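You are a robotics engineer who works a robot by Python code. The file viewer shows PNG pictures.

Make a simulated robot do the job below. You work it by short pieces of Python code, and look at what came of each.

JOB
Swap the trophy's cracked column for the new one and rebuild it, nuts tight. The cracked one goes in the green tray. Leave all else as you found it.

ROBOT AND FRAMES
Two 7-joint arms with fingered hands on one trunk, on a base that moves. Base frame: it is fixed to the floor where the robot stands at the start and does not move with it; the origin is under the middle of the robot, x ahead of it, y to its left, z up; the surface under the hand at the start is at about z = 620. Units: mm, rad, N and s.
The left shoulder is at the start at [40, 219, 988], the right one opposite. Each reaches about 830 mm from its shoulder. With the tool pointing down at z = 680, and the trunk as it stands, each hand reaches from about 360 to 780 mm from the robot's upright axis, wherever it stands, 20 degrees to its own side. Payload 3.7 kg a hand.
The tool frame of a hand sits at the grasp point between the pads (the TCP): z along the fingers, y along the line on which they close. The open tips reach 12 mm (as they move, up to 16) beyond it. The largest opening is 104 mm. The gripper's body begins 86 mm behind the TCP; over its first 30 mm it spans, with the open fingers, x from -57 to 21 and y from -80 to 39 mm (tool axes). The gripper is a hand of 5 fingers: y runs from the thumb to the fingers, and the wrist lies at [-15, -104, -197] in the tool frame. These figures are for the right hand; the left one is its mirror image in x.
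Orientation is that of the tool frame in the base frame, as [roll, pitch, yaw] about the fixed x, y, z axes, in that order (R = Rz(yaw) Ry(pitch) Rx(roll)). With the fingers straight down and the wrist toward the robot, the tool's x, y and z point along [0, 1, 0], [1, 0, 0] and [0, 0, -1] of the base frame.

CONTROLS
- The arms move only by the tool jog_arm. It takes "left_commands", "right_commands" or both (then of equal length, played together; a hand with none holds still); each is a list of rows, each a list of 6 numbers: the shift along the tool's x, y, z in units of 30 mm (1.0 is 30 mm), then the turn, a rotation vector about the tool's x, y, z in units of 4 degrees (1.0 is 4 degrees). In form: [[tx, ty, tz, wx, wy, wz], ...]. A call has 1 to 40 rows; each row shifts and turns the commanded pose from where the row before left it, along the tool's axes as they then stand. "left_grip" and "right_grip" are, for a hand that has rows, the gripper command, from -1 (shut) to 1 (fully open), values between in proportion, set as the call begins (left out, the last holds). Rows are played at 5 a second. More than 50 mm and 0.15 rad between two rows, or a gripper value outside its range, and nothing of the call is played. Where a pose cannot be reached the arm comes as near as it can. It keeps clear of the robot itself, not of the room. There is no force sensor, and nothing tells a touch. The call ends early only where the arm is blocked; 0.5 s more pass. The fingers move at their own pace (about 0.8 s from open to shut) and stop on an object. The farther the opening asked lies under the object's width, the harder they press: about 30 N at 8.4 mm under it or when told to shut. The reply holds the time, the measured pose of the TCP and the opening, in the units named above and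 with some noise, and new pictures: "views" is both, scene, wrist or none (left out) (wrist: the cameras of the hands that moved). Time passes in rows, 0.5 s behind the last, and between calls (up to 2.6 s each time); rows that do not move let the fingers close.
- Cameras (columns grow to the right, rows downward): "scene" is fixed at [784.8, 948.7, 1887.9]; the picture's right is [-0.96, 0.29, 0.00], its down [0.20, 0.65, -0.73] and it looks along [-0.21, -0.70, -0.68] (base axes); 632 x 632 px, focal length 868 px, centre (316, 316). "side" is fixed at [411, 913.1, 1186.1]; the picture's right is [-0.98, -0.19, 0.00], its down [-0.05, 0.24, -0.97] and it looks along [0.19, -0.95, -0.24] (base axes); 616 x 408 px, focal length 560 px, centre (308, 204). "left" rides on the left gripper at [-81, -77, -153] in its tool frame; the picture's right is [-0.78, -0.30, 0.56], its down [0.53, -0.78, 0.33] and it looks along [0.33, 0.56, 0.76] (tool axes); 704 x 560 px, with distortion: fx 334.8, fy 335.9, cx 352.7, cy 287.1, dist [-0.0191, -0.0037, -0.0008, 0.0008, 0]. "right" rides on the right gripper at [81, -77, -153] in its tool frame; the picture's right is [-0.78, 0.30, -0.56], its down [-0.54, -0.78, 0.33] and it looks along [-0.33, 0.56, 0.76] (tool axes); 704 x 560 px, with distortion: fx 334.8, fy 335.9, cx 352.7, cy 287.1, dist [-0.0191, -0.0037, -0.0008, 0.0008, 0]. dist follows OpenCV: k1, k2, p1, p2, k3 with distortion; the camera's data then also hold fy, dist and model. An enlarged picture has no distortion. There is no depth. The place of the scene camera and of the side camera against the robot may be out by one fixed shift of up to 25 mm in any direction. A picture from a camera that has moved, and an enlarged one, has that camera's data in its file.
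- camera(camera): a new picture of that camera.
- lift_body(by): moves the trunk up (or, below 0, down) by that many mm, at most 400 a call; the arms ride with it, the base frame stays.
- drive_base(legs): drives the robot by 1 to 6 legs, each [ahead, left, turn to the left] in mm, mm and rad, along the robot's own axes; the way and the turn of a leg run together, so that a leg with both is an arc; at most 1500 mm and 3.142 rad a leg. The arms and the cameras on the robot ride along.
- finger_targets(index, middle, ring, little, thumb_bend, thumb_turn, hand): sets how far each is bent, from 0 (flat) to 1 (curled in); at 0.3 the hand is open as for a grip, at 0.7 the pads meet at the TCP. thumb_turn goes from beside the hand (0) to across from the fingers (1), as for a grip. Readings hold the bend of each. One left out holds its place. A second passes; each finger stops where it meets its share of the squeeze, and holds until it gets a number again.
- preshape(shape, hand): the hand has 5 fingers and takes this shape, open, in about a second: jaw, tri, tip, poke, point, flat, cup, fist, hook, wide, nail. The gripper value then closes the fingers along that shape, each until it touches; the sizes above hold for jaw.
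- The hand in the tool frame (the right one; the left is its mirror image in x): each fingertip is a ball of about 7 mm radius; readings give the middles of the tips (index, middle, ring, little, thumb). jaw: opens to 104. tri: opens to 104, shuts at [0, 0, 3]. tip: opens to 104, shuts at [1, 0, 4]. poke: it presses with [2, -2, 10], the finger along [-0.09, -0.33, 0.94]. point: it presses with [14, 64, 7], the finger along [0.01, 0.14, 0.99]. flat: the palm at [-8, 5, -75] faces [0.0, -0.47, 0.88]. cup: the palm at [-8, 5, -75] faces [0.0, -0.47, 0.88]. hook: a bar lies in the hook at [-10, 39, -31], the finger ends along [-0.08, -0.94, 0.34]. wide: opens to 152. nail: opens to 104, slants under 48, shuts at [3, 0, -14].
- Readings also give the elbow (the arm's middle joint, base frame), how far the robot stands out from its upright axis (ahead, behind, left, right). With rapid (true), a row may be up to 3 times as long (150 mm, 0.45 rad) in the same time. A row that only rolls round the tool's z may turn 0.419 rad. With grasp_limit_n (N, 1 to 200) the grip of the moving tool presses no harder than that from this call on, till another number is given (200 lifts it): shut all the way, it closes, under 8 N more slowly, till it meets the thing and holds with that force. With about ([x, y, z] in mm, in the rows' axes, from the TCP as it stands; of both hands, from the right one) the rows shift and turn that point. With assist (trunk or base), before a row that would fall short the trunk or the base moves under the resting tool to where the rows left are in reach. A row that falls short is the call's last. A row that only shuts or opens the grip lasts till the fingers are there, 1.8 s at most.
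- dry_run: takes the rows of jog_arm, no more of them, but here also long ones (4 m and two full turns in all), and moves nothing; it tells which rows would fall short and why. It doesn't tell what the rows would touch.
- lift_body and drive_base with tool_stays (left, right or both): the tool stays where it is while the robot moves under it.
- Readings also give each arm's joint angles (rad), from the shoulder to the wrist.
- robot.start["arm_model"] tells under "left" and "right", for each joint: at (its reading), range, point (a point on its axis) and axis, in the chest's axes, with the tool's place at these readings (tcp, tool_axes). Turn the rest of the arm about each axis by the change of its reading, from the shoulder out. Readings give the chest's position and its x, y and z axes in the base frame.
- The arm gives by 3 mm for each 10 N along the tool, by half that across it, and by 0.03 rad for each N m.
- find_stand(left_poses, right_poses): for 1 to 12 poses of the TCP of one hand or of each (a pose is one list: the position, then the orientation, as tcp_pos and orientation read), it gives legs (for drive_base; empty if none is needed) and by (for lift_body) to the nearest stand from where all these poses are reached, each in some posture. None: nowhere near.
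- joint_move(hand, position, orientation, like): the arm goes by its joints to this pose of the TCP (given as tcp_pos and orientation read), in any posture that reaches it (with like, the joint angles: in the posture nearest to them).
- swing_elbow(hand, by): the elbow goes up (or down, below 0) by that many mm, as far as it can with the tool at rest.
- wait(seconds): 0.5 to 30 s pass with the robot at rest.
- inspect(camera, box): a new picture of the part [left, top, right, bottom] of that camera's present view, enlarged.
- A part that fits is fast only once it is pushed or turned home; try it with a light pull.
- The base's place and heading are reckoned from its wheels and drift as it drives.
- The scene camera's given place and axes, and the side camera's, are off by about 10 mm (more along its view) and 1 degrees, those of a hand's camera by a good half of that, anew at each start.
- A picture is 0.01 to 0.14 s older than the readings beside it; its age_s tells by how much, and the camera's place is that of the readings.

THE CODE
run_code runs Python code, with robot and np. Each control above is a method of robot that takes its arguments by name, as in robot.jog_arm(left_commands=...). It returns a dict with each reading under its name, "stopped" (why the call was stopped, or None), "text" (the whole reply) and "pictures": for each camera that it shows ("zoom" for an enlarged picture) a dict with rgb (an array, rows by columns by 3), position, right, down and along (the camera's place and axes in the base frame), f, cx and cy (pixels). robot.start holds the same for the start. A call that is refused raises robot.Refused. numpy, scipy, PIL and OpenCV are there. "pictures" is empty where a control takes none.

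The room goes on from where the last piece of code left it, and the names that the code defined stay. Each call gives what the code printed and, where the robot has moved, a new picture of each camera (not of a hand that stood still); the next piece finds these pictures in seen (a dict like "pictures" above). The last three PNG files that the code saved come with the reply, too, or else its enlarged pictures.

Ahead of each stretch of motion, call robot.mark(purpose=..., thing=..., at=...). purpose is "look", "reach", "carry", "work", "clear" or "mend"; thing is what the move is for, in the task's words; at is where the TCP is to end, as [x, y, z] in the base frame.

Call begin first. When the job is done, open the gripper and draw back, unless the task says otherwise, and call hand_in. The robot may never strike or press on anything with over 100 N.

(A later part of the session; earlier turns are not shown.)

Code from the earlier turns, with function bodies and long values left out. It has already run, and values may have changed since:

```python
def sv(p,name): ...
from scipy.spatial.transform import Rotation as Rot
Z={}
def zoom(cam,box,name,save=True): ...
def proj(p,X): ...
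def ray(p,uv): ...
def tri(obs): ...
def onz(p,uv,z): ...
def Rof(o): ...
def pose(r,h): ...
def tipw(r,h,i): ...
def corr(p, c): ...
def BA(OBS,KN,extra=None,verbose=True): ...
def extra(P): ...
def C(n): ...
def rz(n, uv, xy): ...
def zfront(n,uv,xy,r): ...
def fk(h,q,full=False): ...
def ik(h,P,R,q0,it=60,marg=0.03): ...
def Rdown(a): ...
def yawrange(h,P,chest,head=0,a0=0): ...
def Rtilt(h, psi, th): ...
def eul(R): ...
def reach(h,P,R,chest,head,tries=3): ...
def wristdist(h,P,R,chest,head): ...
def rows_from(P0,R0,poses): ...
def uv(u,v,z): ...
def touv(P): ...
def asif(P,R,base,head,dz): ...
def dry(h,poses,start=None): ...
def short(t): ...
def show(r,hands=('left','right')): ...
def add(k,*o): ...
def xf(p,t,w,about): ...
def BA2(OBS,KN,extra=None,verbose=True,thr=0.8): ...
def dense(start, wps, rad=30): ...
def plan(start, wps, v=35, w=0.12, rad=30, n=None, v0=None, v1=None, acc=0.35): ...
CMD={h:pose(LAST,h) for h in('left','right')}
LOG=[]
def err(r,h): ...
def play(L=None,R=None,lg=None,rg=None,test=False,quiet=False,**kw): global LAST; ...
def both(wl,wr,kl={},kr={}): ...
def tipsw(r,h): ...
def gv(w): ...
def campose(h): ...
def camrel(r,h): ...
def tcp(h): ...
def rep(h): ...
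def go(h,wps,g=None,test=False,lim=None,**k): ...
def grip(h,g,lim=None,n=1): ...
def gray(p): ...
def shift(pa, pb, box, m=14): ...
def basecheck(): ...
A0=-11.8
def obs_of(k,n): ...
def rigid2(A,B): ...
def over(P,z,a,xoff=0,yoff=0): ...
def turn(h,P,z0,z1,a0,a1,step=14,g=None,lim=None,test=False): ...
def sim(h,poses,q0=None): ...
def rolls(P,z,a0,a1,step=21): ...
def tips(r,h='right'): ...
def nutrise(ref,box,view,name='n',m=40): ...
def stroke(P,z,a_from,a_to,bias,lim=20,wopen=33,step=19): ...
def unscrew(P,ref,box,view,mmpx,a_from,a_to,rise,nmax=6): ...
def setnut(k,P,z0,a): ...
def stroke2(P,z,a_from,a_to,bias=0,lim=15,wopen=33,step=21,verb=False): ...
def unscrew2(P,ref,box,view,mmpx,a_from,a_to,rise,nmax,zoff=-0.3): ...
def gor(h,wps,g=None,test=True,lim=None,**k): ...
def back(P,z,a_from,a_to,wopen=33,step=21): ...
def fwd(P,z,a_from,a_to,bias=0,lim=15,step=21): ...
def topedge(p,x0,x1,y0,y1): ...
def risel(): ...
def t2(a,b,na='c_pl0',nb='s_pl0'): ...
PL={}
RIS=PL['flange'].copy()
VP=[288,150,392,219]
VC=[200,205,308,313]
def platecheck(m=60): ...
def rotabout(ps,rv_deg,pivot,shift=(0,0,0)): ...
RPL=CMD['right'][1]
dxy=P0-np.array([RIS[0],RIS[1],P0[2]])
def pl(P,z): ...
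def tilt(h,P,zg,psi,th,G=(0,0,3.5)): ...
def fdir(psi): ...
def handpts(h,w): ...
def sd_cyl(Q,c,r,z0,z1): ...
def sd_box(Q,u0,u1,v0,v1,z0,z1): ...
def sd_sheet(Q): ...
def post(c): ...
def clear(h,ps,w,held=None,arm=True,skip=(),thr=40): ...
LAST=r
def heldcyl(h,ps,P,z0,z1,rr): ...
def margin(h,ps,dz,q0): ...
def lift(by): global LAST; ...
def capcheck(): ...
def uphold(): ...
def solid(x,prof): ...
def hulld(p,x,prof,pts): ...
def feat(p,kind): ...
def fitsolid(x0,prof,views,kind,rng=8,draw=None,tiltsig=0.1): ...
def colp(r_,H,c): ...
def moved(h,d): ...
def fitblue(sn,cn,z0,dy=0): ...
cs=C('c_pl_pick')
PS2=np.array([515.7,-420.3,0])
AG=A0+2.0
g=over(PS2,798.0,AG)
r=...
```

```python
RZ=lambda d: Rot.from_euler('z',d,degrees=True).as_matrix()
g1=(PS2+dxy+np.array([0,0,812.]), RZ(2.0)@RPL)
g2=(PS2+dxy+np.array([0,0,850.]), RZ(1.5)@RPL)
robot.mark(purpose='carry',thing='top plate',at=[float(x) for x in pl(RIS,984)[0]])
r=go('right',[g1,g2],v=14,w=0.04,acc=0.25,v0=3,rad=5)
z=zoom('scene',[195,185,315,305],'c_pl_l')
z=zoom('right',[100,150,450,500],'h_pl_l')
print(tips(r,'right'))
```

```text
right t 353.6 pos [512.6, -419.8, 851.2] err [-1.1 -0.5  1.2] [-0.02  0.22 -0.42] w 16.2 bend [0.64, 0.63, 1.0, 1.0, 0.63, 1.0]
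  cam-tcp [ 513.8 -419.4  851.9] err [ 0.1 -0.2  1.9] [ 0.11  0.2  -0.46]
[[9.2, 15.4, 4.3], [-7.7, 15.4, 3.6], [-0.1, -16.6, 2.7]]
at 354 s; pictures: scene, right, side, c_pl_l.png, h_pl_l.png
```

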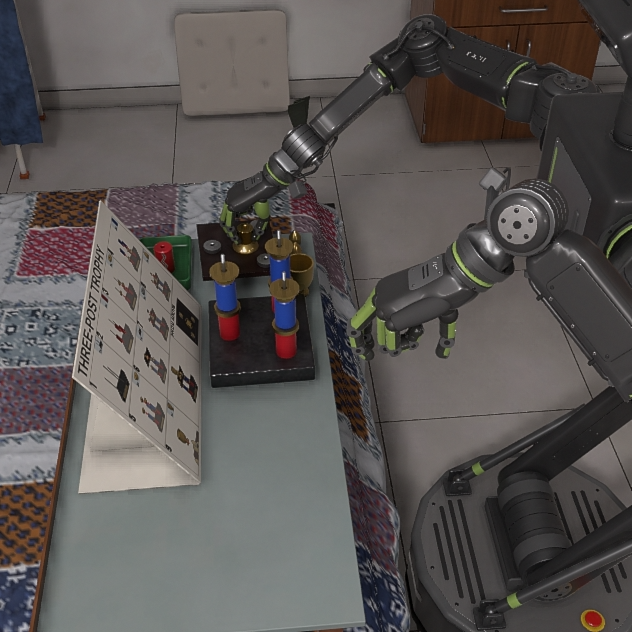

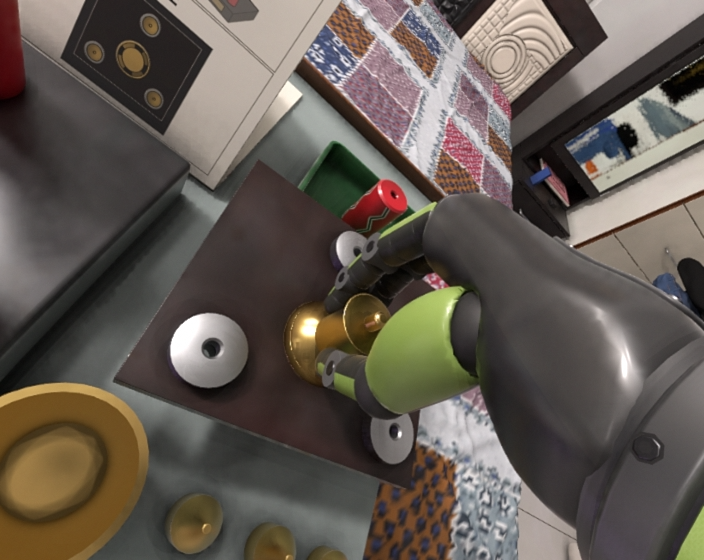

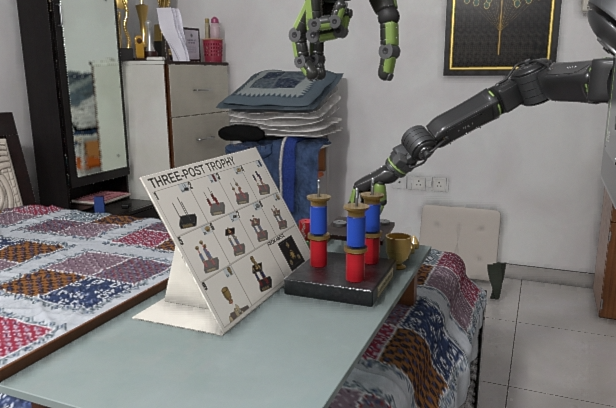

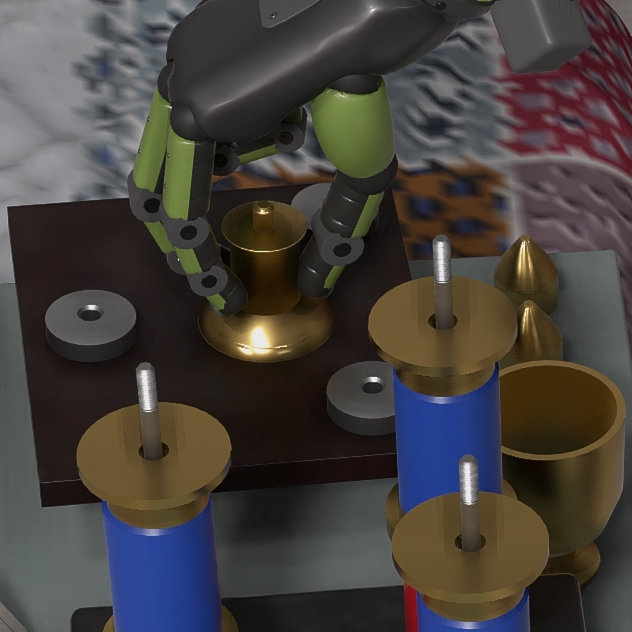

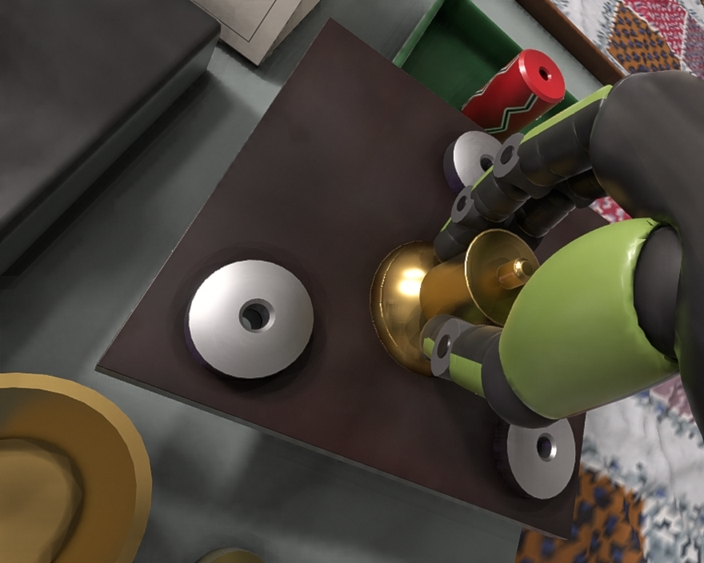

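```python
from scipy.optimize import least_squares
PM={k:PL[k].copy() for k in ('fl','nl','nr','w_l','w_f','w_r','flange','stud')}
PM['fr']=PM['fl']+PM['nr']-PM['nl']
O0=np.array([532.4,-197.0,961.0])
def fitplate(obs,t0,verb=True):
    cams={n:C(n) for n in obs}
    def X(x,k): return Rot.from_rotvec(np.radians(x[3:])).apply(PM[k]-O0)+O0+x[:3]
    def res(x):
        o=[]
        for n,d in obs.items():
            for k,px in d.items():
                o+=list(np.array(proj(cams[n],X(x,k))).ravel()[:2]-np.array(px))
        return np.array(o)
    s=least_squares(res,np.r_[t0,0,0,0.])
    x=s.x
    rv=x[3:]; ru=rv@np.array([np.cos(np.radians(A0)),np.sin(np.radians(A0)),0]); rvv=rv@np.array([-np.sin(np.radians(A0)),np.cos(np.radians(A0)),0])
    if verb: print('shift',np.round(x[:3],1),'rot about u %.2f v %.2f z %.2f'%(ru,rvv,rv[2]),'res',np.round(s.fun,1))
    return x
og={'h_pl_g':{'fl':(340,16),'nl':(101,357),'nr':(569,545),'w_l':(255,311),'w_r':(546,450),'stud':(523,272)}}
ol={'h_pl_l':{'fl':(331,18),'nl':(96,368),'nr':(571,539),'w_l':(257,315),'w_r':(546,447),'stud':(523,269)}}
oc={'c_pl_l':{'fr':(8,207),'fl':(42,483),'w_f':(90,312),'w_l':(372,384),'stud':(263,205),'flange':(264,224)}}
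xg=fitplate(og,[-18,-224,-185]); xl=fitplate(ol,[-18,-224,-135]); xc=fitplate(oc,[-18,-224,-135]); xb=fitplate({**ol,**oc},[-18,-224,-135])
```

```text
shift [ -17.2 -224.1 -184.1] rot about u -0.56 v -0.56 z 2.11 res [ 0.9  0.3 -0.1 -0.2  1.8 -0.9 -0.8  0.8 -2.3  0.4  0.8 -0.3]
shift [ -18.1 -223.9 -131.6] rot about u -0.55 v -2.70 z 3.05 res [-0.9 -0.   1.8 -1.5  1.3  0.1 -2.9  1.4 -2.  -0.   2.1  0.2]
shift [ -16.9 -226.8 -136.4] rot about u 0.03 v -1.71 z 3.34 res [-0.5 -1.2  0.  -1.5  2.1  3.6 -0.3  1.5 -0.7 -2.5 -0.6 -0. ]
shift [ -17.3 -224.2 -133.7] rot about u -0.07 v -1.43 z 3.17 res [-3.4  4.1  4.3 -3.1 -1.  -2.9 -1.4 -0.  -4.4 -2.6  0.4 -2.3  1.8 -2.7
  1.3 -1.9  3.9  2.5  1.8  0.2  0.9 -4.1  1.1 -1.6]
at 354 s; pictures: none, as the robot has not moved
```

```python
UH=np.array([np.cos(np.radians(A0)),np.sin(np.radians(A0)),0]); VH=np.array([-np.sin(np.radians(A0)),np.cos(np.radians(A0)),0])
RV=lambda ax,d: Rot.from_rotvec(np.radians(d)*ax).as_matrix()
RP2=RZ(-1.5)@RV(VH,1.5)@RPL
PH=np.array([531.8,-195.4,0])
p0,R0=CMD['right']
wps=[(np.array([p0[0],p0[1],960.]),RZ(0.5)@RV(VH,0.7)@RPL),(uv(578,-268,1044),RP2),(PH+np.array([0,0,1044.]),RP2),(PH+np.array([0,0,1026.]),RP2)]
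ps=plan(CMD['right'],wps,v=26,acc=0.25,rad=25,v1=4)
for p,R in ps: print(np.round(p,1),np.round(touv(p),1))
ok=play(R=ps,test=True)
print(ok)
```

```text
[ 513.7 -419.3  860.5] [ 588.6 -305.3  860.5]
[ 513.7 -419.3  877. ] [ 588.6 -305.3  877. ]
[ 513.7 -419.3  899.4] [ 588.6 -305.3  899.4]
[ 513.7 -419.3  924.4] [ 588.6 -305.3  924.4]
[ 513.6 -418.4  949.3] [ 588.3 -304.5  949.3]
[ 513.2 -412.6  973.5] [ 586.8 -298.9  973.5]
[ 512.5 -402.5  996.3] [ 584.  -289.2  996.3]
[ 511.8 -392.1 1019. ] [ 581.2 -279.1 1019. ]
[ 511.9 -376.9 1038.3] [ 578.1 -264.2 1038.3]
[ 514.1 -353.1 1044. ] [ 575.4 -240.5 1044. ]
[ 516.9 -328.3 1044. ] [ 573.1 -215.6 1044. ]
[ 519.6 -303.5 1044. ] [ 570.7 -190.8 1044. ]
[ 522.4 -278.7 1044. ] [ 568.4 -165.9 1044. ]
[ 525.2 -253.8 1044. ] [ 566.  -141.1 1044. ]
[ 527.8 -231.3 1044. ] [ 563.9 -118.5 1044. ]
[ 529.8 -212.9 1043.8] [ 562.2 -100.  1043.8]
[ 531.4 -199.1 1040.6] [ 560.9  -86.2 1040.6]
[ 531.8 -195.4 1031.9] [ 560.5  -82.5 1031.9]
[ 531.8 -195.4 1026. ] [ 560.5  -82.5 1026. ]
dry [19] every row is in reach
True
at 354 s; pictures: scene, side
```

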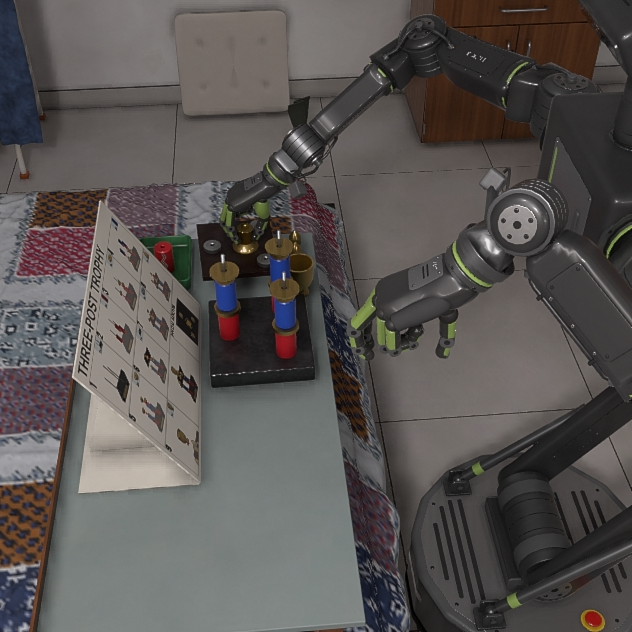

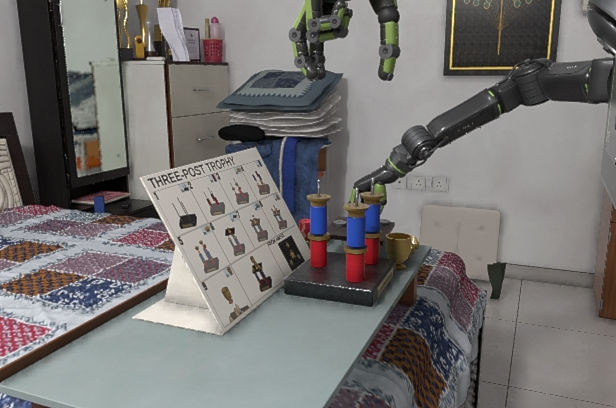

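```python
r=play(R=ps); rep('right')
print(VP,VC)
z=zoom('side',VP,'s_pl_h')
z=zoom('scene',[200,195,308,303],'c_pl_h')
z=zoom('right',[100,150,450,500],'h_pl_h')
```

```text
right t 358.5 pos [531.3, -197.3, 1025.6] err [-0.5 -1.9 -0.4] [ 0.06  0.02 -0.26] w 16.8 bend [0.64, 0.63, 1.0, 1.0, 0.62, 1.0]
  cam-tcp [ 532.2 -196.7 1027.5] err [ 0.4 -1.3  1.5] [ 0.13 -0.07 -0.34]
[288, 150, 392, 219] [200, 205, 308, 313]
at 359 s; pictures: scene, right, side, s_pl_h.png, c_pl_h.png, h_pl_h.png
```

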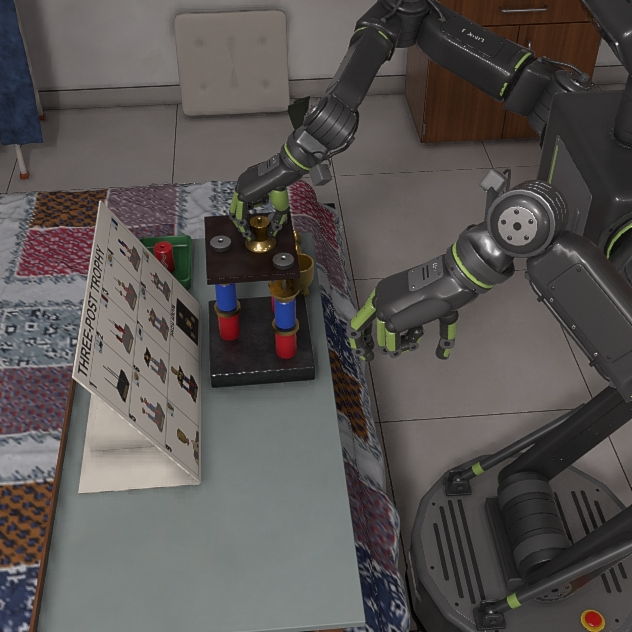

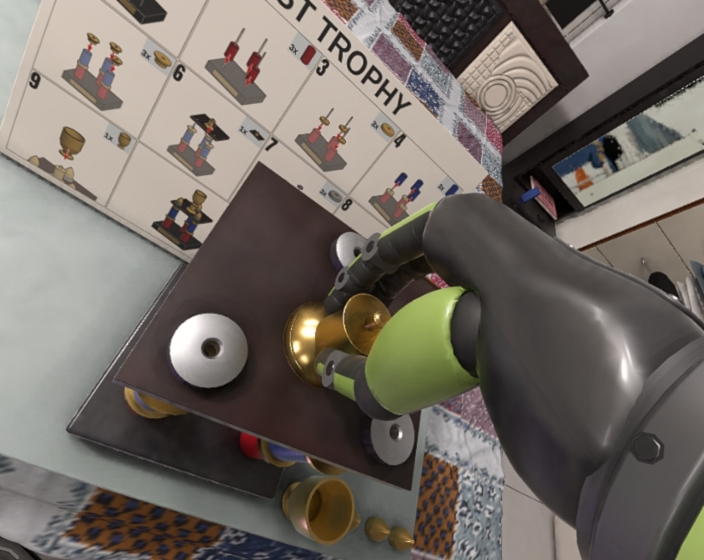

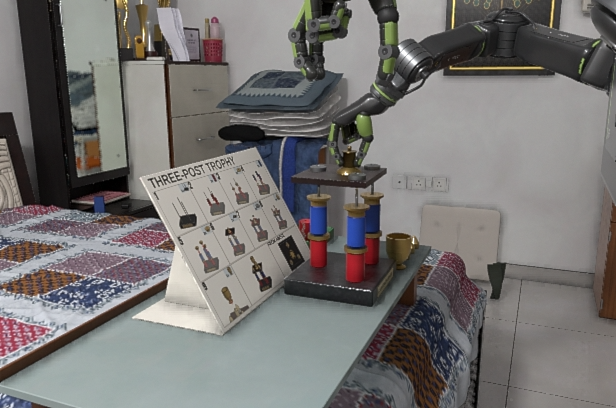

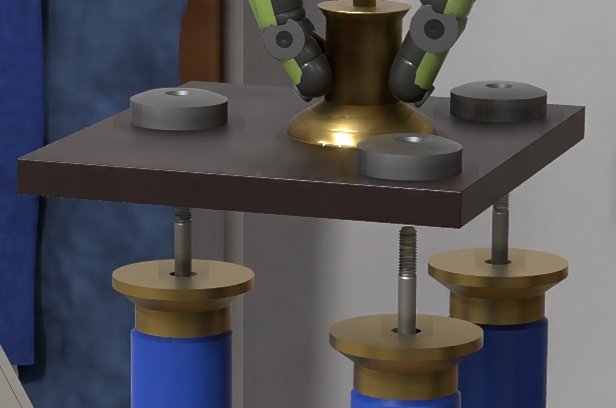

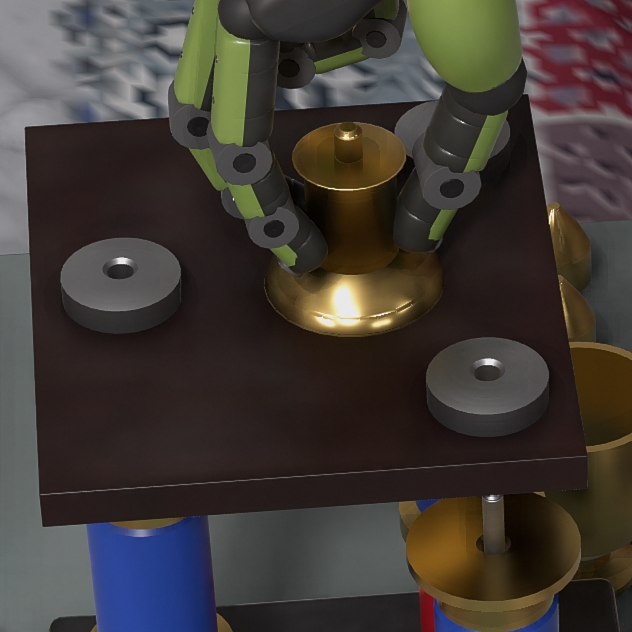

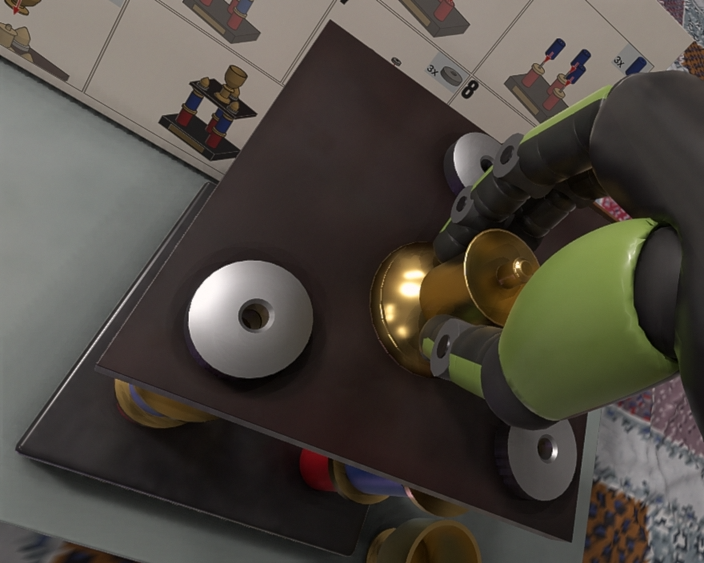

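```python
from PIL import Image
for n in ('s_pl0','c_pl0','s_pl_up'):
    Image.fromarray(Z[n]['rgb']).save('ref_'+n+'.png')
os_={'s_pl_h':{'fl':(19,160),'nl':(462,192),'nr':(585,106),'w_f':(180,92),'w_l':(409,140),'w_r':(499,85)}}
oc={'c_pl_h':{'fr':(25,127),'nr':(528,95),'fl':(41,494),'nl':(587,457),'w_f':(120,268),'w_l':(488,369),'stud':(348,127),'flange':(349,156)}}
xb=fitplate({**os_,**oc},[0,0,40])
oh={'h_pl_h':{'fl':(331,20),'nl':(96,369),'nr':(572,541),'w_l':(256,315),'w_r':(547,448),'stud':(523,269)}}
xh=fitplate(oh,[0,0,40])
for k in ('fl','nl','nr','w_f','w_l'):
    P,e=tri([(C('s_pl_h'),os_['s_pl_h'][k]),(C('c_pl_h'),oc['c_pl_h'][k])]); print(k,np.round(P,1),np.round(P-PL[k],1),np.round(e,1))
```

```text
shift [ 0.8  0.6 42.9] rot about u -0.08 v -0.68 z 0.19 res [-0.8 -2.6 -1.  -1.7 -0.4 -1.4 -0.9  2.8 -0.7  2.4 -0.1  3.  -0.1 -2.2
 -0.4 -2.4 -0.1 -1.   1.  -2.7  2.2  4.2 -0.8  4.3  0.2 -1.3  0.8 -1.6]
shift [-0.6 -1.1 44. ] rot about u -0.83 v -1.22 z 0.04 res [-1.  -0.2  1.4 -1.9  1.6 -0.1 -2.2  2.  -2.2  0.2  1.8  0.1]
fl [ 638.1 -130.4 1003.7] [ 0.5  0.2 42.8] [0. 0.]
nl [ 491.2 -103.2 1002.3] [ 0.5  0.4 41.3] [0.4 0.4]
nr [ 461.5 -269.3 1003. ] [ 1.   0.9 41.9] [0.1 0.1]
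w_f [ 598.1 -208.3 1014.6] [ 0.8 -0.6 44.3] [0.2 0.2]
w_l [ 510.7 -135.1 1012.9] [ 0.2 -0.1 43.2] [0.2 0.2]
at 359 s; pictures: ref_s_pl0.png, ref_c_pl0.png, ref_s_pl_up.png
```

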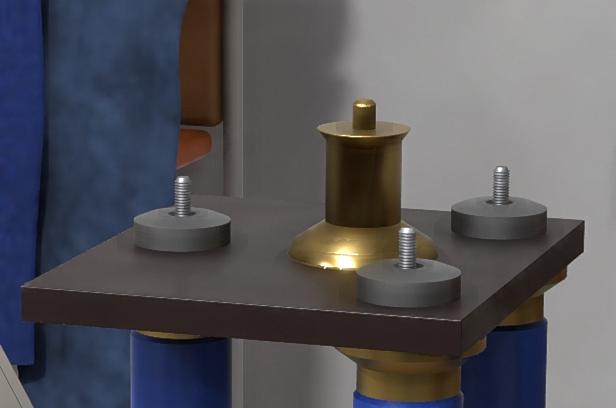

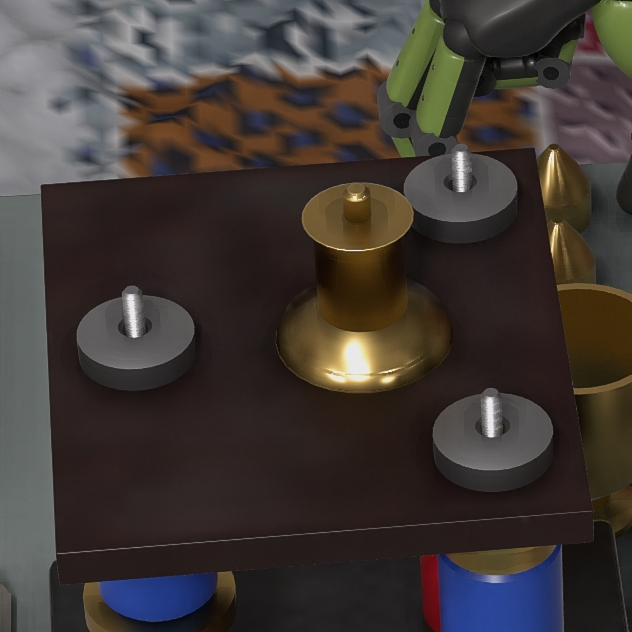

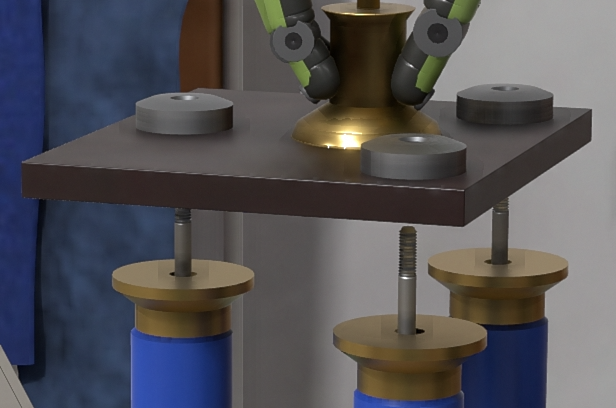

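```python
RP3=RV(VH,0.5)@RP2
PH2=PH+np.array([-0.4,-0.4,0])
ps=[(PH2+np.array([0,0,zz]),RP3) for zz in (1023.5,1020.5,1017.5,1014.5,1011.5)]
r=play(R=ps); rep('right')
z=zoom('side',VP,'s_pl_h2')
z=zoom('scene',[200,195,308,303],'c_pl_h2')
z=zoom('right',[100,150,450,500],'h_pl_h2')
```

```text
right t 359.8 pos [532.7, -195.3, 1012.3] err [1.3 0.5 0.8] [ 0.2   0.06 -0.27] w 16.8 bend [0.64, 0.63, 1.0, 1.0, 0.62, 1.0]
  cam-tcp [ 532.6 -194.9 1013. ] err [1.2 0.9 1.5] [ 0.2   0.05 -0.21]
at 360 s; pictures: scene, right, side, s_pl_h2.png, c_pl_h2.png, h_pl_h2.png
```

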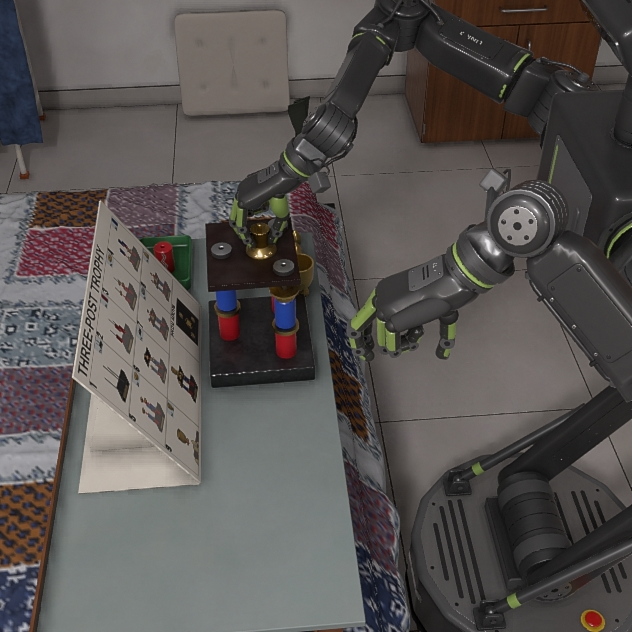

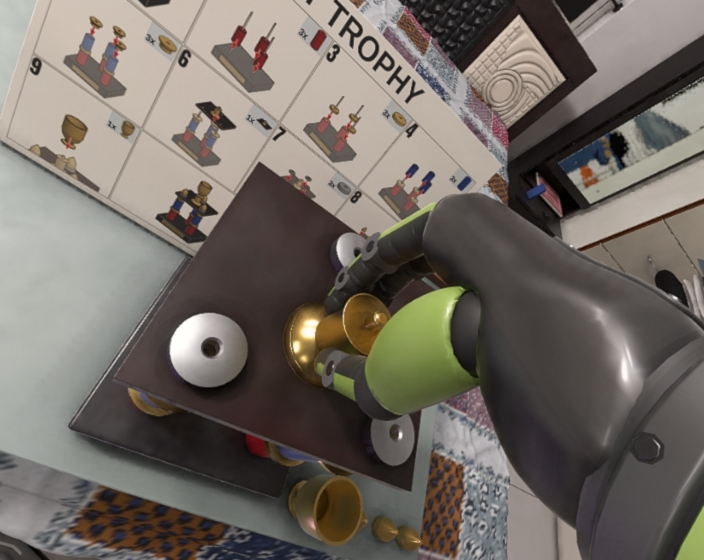

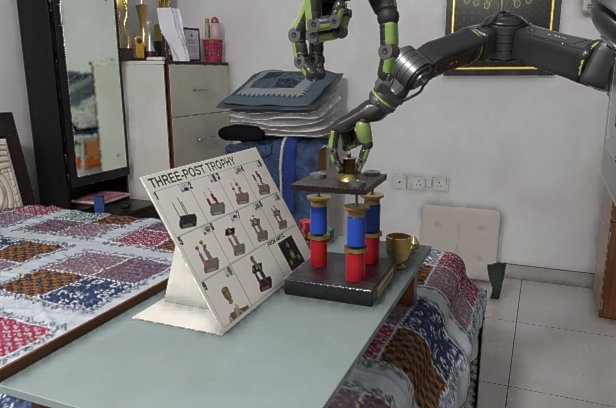

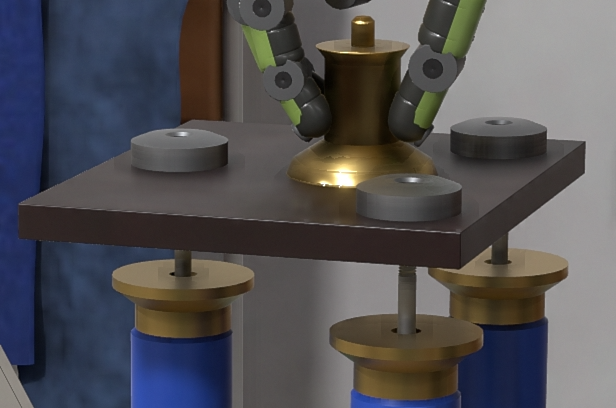

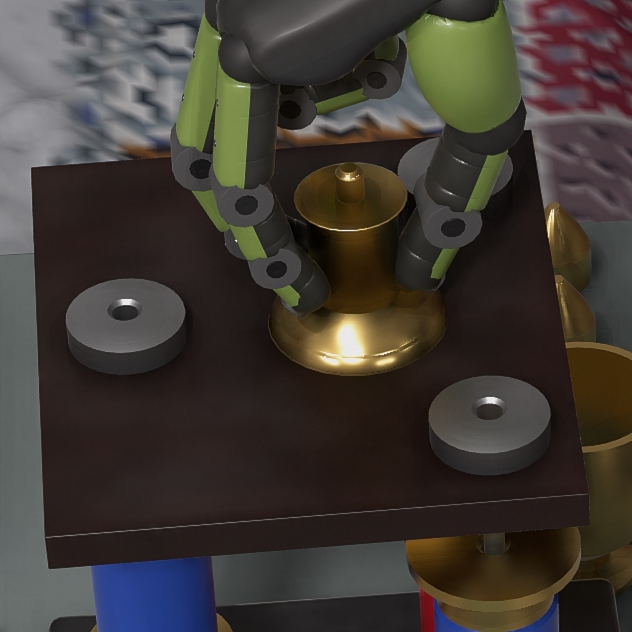

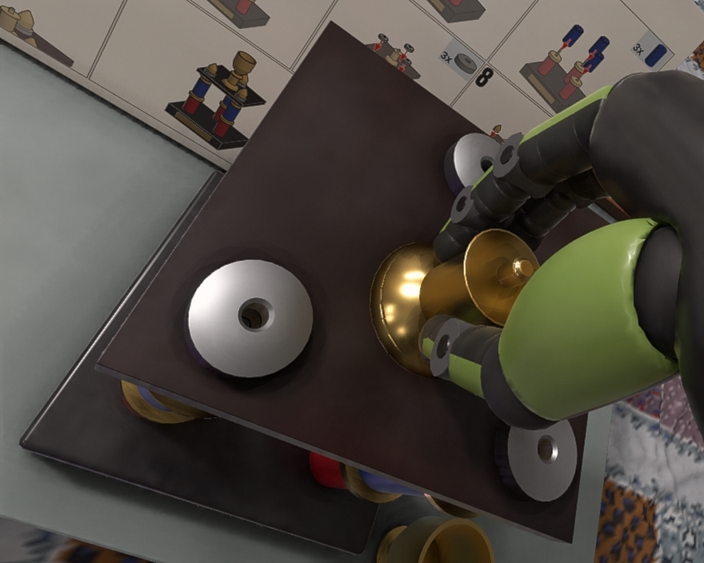

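```python
PH3=PH2+np.array([-0.6,-0.3,0])
ps=[(PH3+np.array([0,0,zz]),RP3) for zz in (1009,1006.5,1004,1001.5,999)]
r=play(R=ps); rep('right')
z=zoom('side',VP,'s_pl_h3')
z=zoom('scene',[200,195,308,303],'c_pl_h3')
```

```text
right t 361.3 pos [533.2, -195.8, 1003.2] err [2.4 0.3 4.2] [ 0.2   0.06 -0.38] w 17.2 bend [0.64, 0.63, 1.0, 1.0, 0.62, 1.0]
  cam-tcp [ 531.3 -196.6 1003.4] err [ 0.5 -0.5  4.4] [ 0.16  0.14 -0.33]
at 361 s; pictures: scene, right, side, s_pl_h3.png, c_pl_h3.png
```

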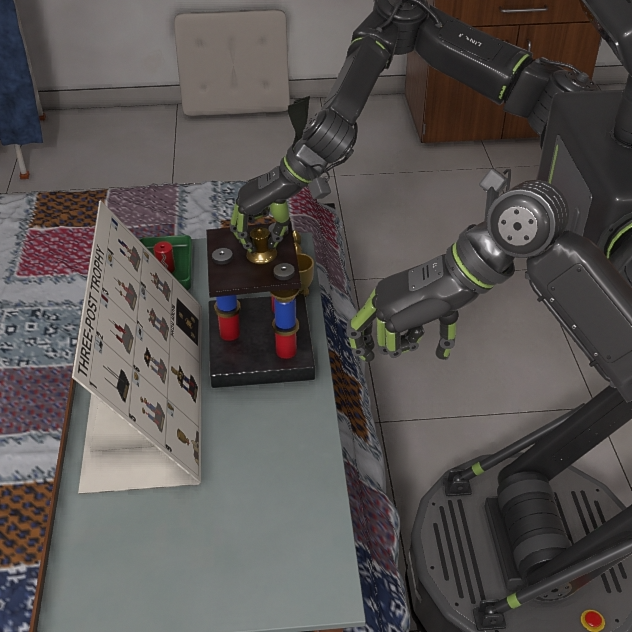

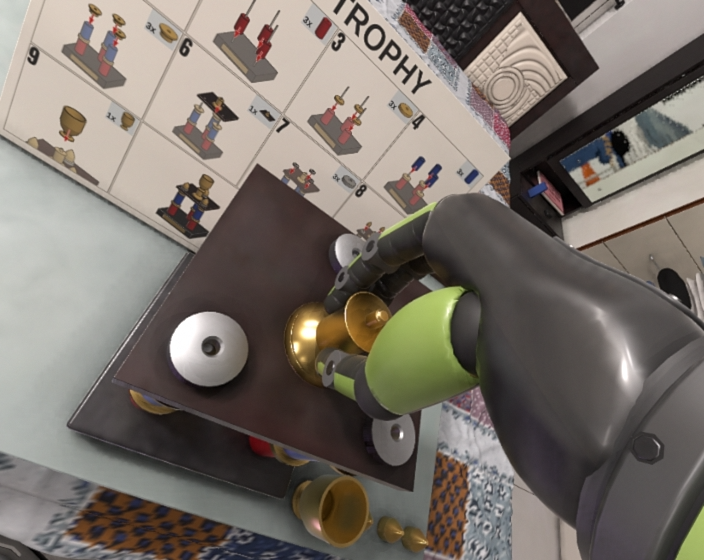

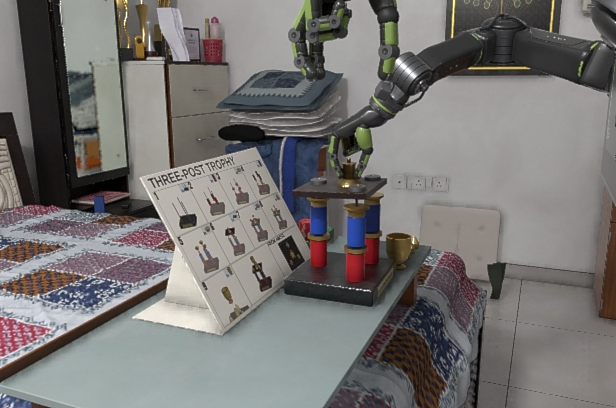

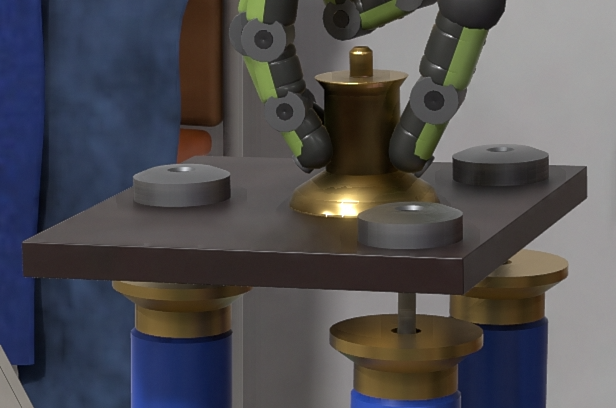

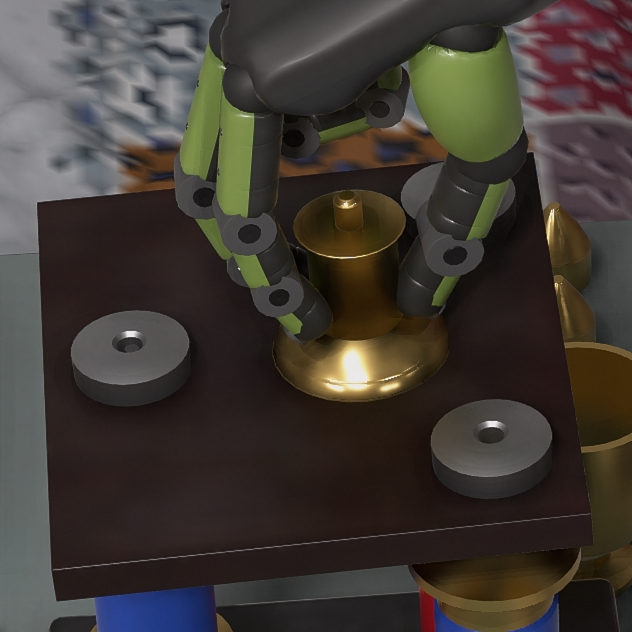

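```python
os_={'s_pl_h3':{'fl':(22,243),'nl':(464,258),'nr':(588,166),'w_f':(181,169),'w_l':(411,207),'w_r':(501,148)}}
oc={'c_pl_h3':{'fr':(37,203),'nr':(534,153),'fl':(53,570),'nl':(591,514),'w_f':(129,341),'w_l':(491,432),'stud':(346,195),'flange':(349,223)}}
xb=fitplate({**os_,**oc},[0,0,20])
for k in ('fl','nl','nr','w_f','w_l'):
    P,e=tri([(C('s_pl_h3'),os_['s_pl_h3'][k]),(C('c_pl_h3'),oc['c_pl_h3'][k])]); print(k,np.round(P,1),np.round(P-PL[k],1),np.round(e,1))
os2={'s_pl_h2':{'fl':(19,205),'nl':(461,233),'nr':(585,141)}}
oc2={'c_pl_h2':{'fr':(32,168),'nr':(531,130),'fl':(47,537),'nl':(588,494)}}
for k in ('fl','nl','nr'):
    P,e=tri([(C('s_pl_h2'),os2['s_pl_h2'][k]),(C('c_pl_h2'),oc2['c_pl_h2'][k])]); print('before',k,np.round(P,1),np.round(P-PL[k],1),np.round(e,1))
z=zoom('right',[165,305,255,395],'h_wl3')
z=zoom('right',[350,395,440,485],'h_wr3')
z=zoom('side',[338,170,394,207],'s_near3')
```

```text
shift [-0.2  0.4 18.9] rot about u 0.08 v 1.98 z 0.05 res [ 0.3 -2.4 -1.8 -1.9 -1.6 -1.8  0.3  2.3 -2.2  3.2 -1.3  3.3  0.7 -2.3
 -0.9 -2.5 -0.1 -1.4  0.8 -2.3  2.6  4.5 -0.1  2.4  0.8 -0.9  1.  -0.8]
fl [ 637.4 -130.4  976. ] [-0.2  0.2 15.2] [0.1 0.1]
nl [ 490.3 -103.6  981.2] [-0.4 -0.  20.2] [0.4 0.4]
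nr [ 460.1 -269.6  981.1] [-0.5  0.5 20. ] [0.2 0.2]
w_f [ 597.8 -209.   987.4] [ 0.5 -1.2 17.2] [0. 0.]
w_l [ 510.2 -134.9  990.8] [-0.3  0.1 21.1] [0.3 0.3]
before fl [ 638.  -129.5  988.9] [ 0.4  1.1 28. ] [0.1 0.1]
before nl [ 491.2 -102.8  989.4] [ 0.6  0.8 28.4] [0.4 0.4]
before nr [ 461.2 -268.7  990.5] [ 0.6  1.5 29.3] [0.1 0.1]
at 361 s; pictures: h_wl3.png, h_wr3.png, s_near3.png
```

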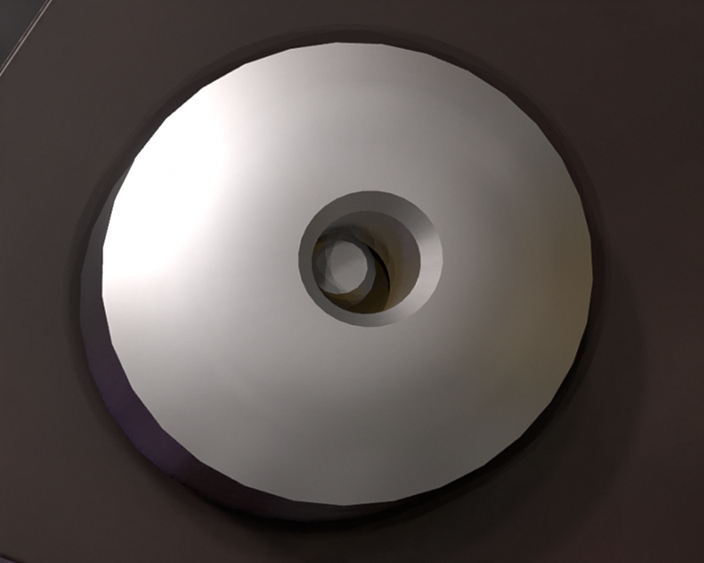

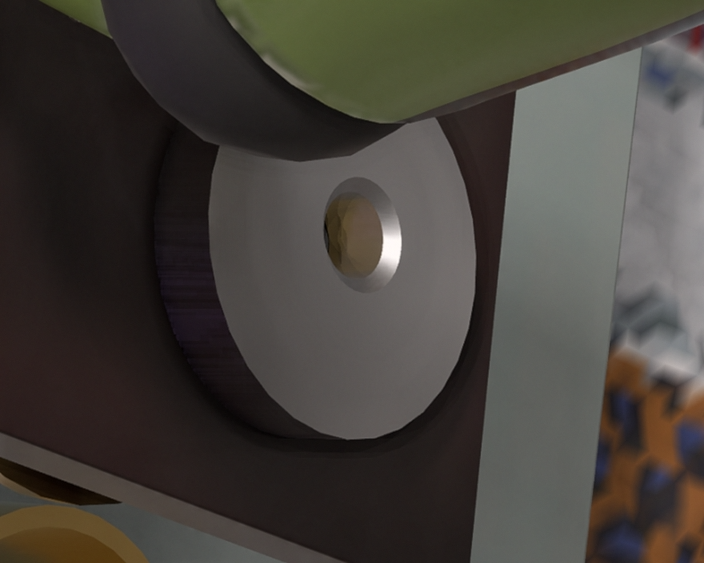

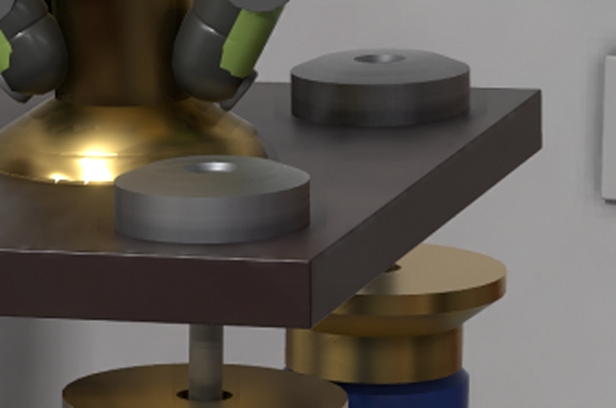

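```python
PH4=PH3-1.2*UH
RP4=RV(VH,-1.0)@RP3
robot.mark(purpose='carry',thing='top plate',at=[float(PH4[0]),float(PH4[1]),984.0])
ps=[(PH3-0.4*UH+np.array([0,0,1002.]),RV(VH,-0.4)@RP3),(PH4+np.array([0,0,1003.]),RP4),(PH4+np.array([0,0,1002.]),RP4),(PH4+np.array([0,0,999.]),RP4),(PH4+np.array([0,0,996.]),RP4)]
r=play(R=ps); rep('right')
z=zoom('side',VP,'s_pl_h4')
z=zoom('scene',[200,195,308,303],'c_pl_h4')
```

```text
right t 362.6 pos [529.9, -196.1, 999.8] err [ 0.3 -0.2  3.8] [ 0.18  0.09 -0.42] w 18.1 bend [0.65, 0.63, 1.0, 1.0, 0.62, 1.0]
  cam-tcp [ 530.5 -197.8  999.5] err [ 0.9 -2.   3.5] [ 0.13 -0.01 -0.49]
at 363 s; pictures: scene, right, side, s_pl_h4.png, c_pl_h4.png
```

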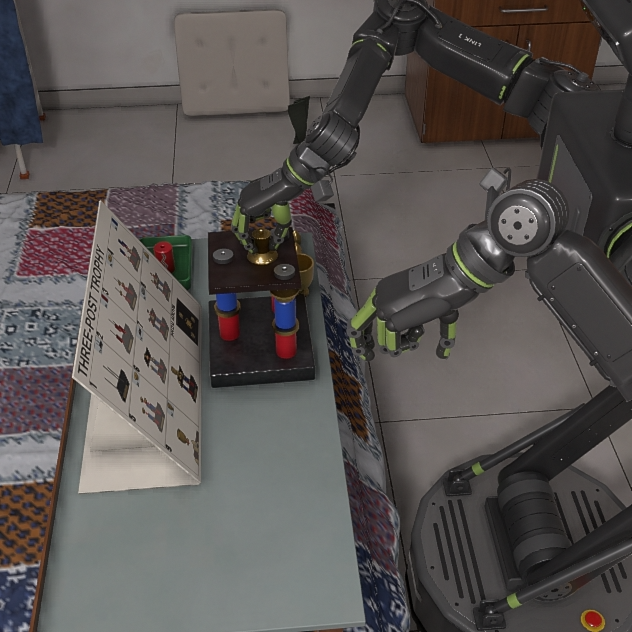

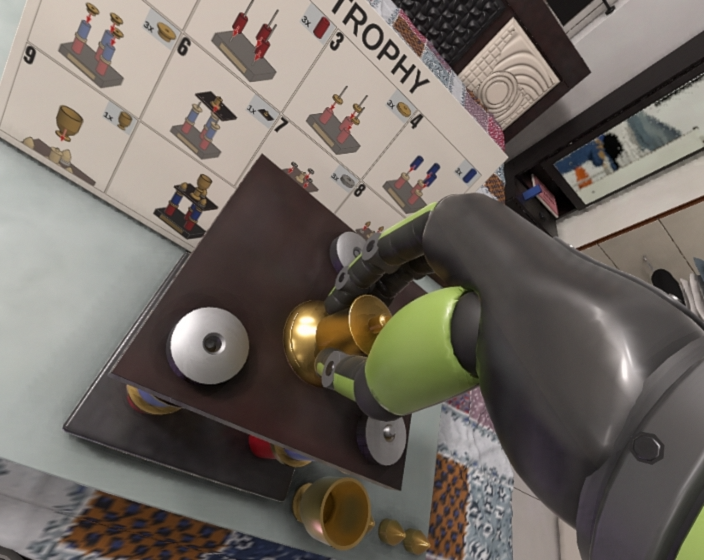

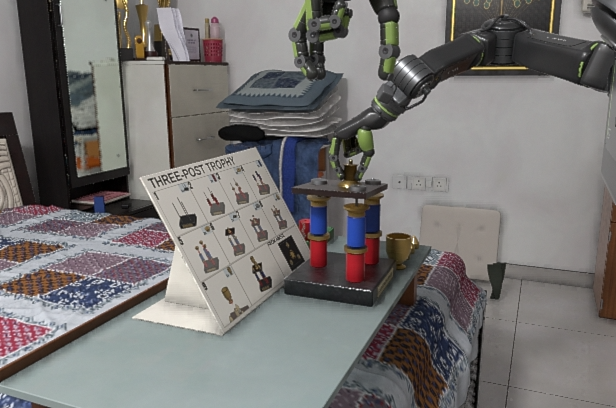

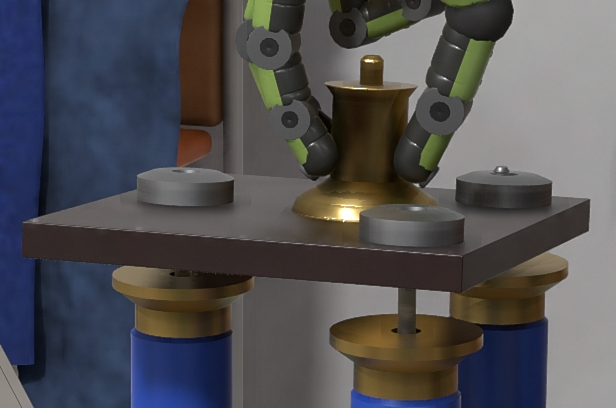

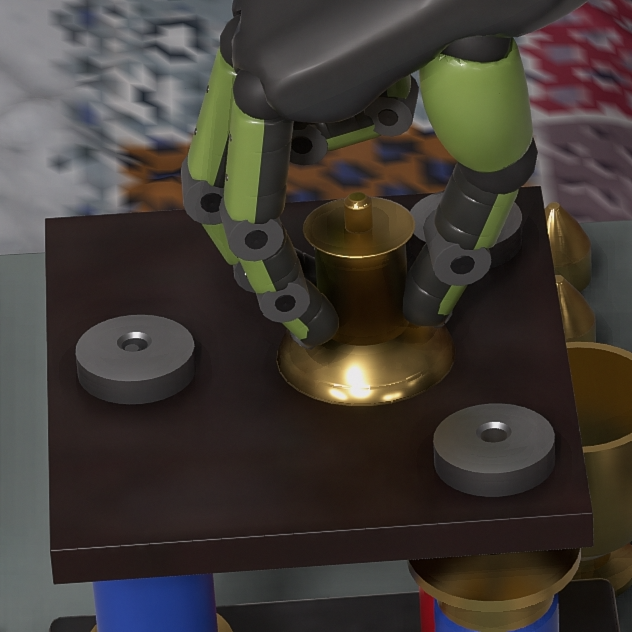

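```python
os_={'s_pl_h4':{'fl':(22,222),'nl':(463,258),'nr':(590,199),'w_f':(185,170),'w_l':(414,208)}}
oc={'c_pl_h4':{'fr':(45,218),'nr':(540,186),'fl':(51,551),'nl':(591,513),'w_f':(134,341),'w_l':(494,432),'stud':(358,198),'flange':(359,227)}}
xb=fitplate({**os_,**oc},[0,0,20])
for k in ('fl','nl','nr','w_f','w_l'):
    P,e=tri([(C('s_pl_h4'),os_['s_pl_h4'][k]),(C('c_pl_h4'),oc['c_pl_h4'][k])]); print(k,np.round(P,1),np.round(P-PL[k],1),np.round(e,1))
for k in ('rod_f','rod_l','rod_r'):
    q=PL[k].copy(); q[2]=955.5
    print(k,np.round(Rot.from_rotvec(np.radians(xb[3:])).apply(q-O0)+O0+xb[:3]-q,1))
z=zoom('right',[165,300,255,390],'h_wl4')
z=zoom('side',[338,175,394,212],'s_near4')
z=zoom('side',[290,172,346,209],'s_far4')
```

```text
shift [-0.9  1.  15.5] rot about u 4.44 v -0.32 z -0.44 res [ 1.  -1.6 -0.8 -2.9 -1.  -0.6  0.3  2.9 -2.8  4.  -0.6 -1.8 -0.4 -0.9
  0.1 -2.2  1.7 -1.   1.8  4.2 -0.3  3.5 -0.3 -2.1  0.5 -1.6]
fl [ 637.3 -130.2  983. ] [-0.3  0.4 22.2] [0.1 0.1]
nl [ 490.4 -103.8  981.3] [-0.3 -0.2 20.3] [0.2 0.2]
nr [ 458.9 -268.3  969.4] [-1.7  1.8  8.2] [0.1 0.1]
w_f [ 596.3 -208.9  987.1] [-1.  -1.2 16.9] [0. 0.]
w_l [ 509.2 -135.1  990.5] [-1.2 -0.1 20.7] [0.4 0.4]
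rod_f [-0.9  0.9 15.9]
rod_l [-0.4  1.4 19.7]
rod_r [-1.2  1.9 10.9]
at 363 s; pictures: h_wl4.png, s_near4.png, s_far4.png
```

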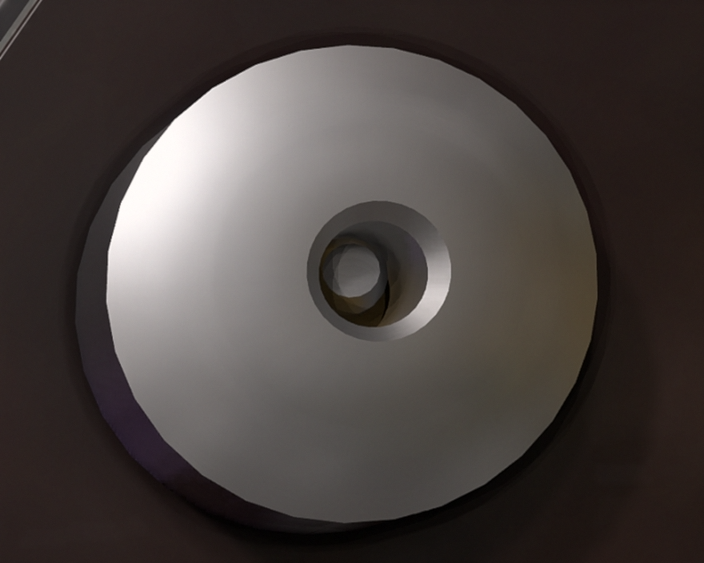

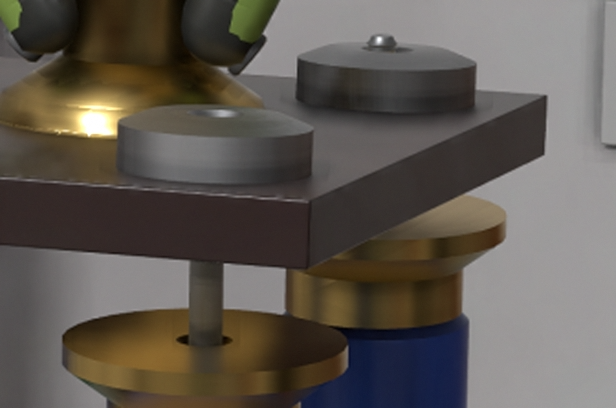

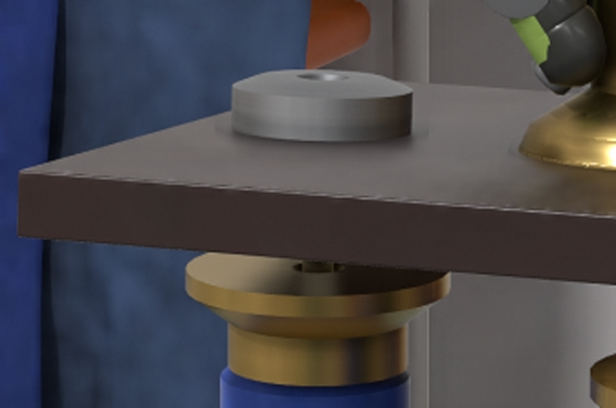

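```python
robot.mark(purpose='mend',thing='top plate',at=[float(PH4[0]),float(PH4[1]),1004.0])
PH5=PH3-0.5*UH-1.1*VH
RP5=RV(VH,-0.5)@RP3
ps=[(PH4+np.array([0,0,1000.]),RP4),(PH4+np.array([0,0,1003.5]),RP4),(PH5+np.array([0,0,1004.]),RP5)]
r=play(R=ps); rep('right')
z=zoom('side',VP,'s_pl_h5')
z=zoom('scene',[200,195,308,303],'c_pl_h5')
z=zoom('right',[100,150,450,500],'h_pl_h5')
```

```text
right t 363.5 pos [530.3, -195.5, 1003.2] err [ 0.2  1.6 -0.8] [-0.01 -0.03 -0.2 ] w 18.1 bend [0.64, 0.64, 1.0, 1.0, 0.62, 1.0]
  cam-tcp [ 530.2 -196.9 1005.5] err [0.2 0.2 1.5] [ 0.05 -0.12 -0.22]
at 364 s; pictures: scene, right, side, s_pl_h5.png, c_pl_h5.png, h_pl_h5.png
```

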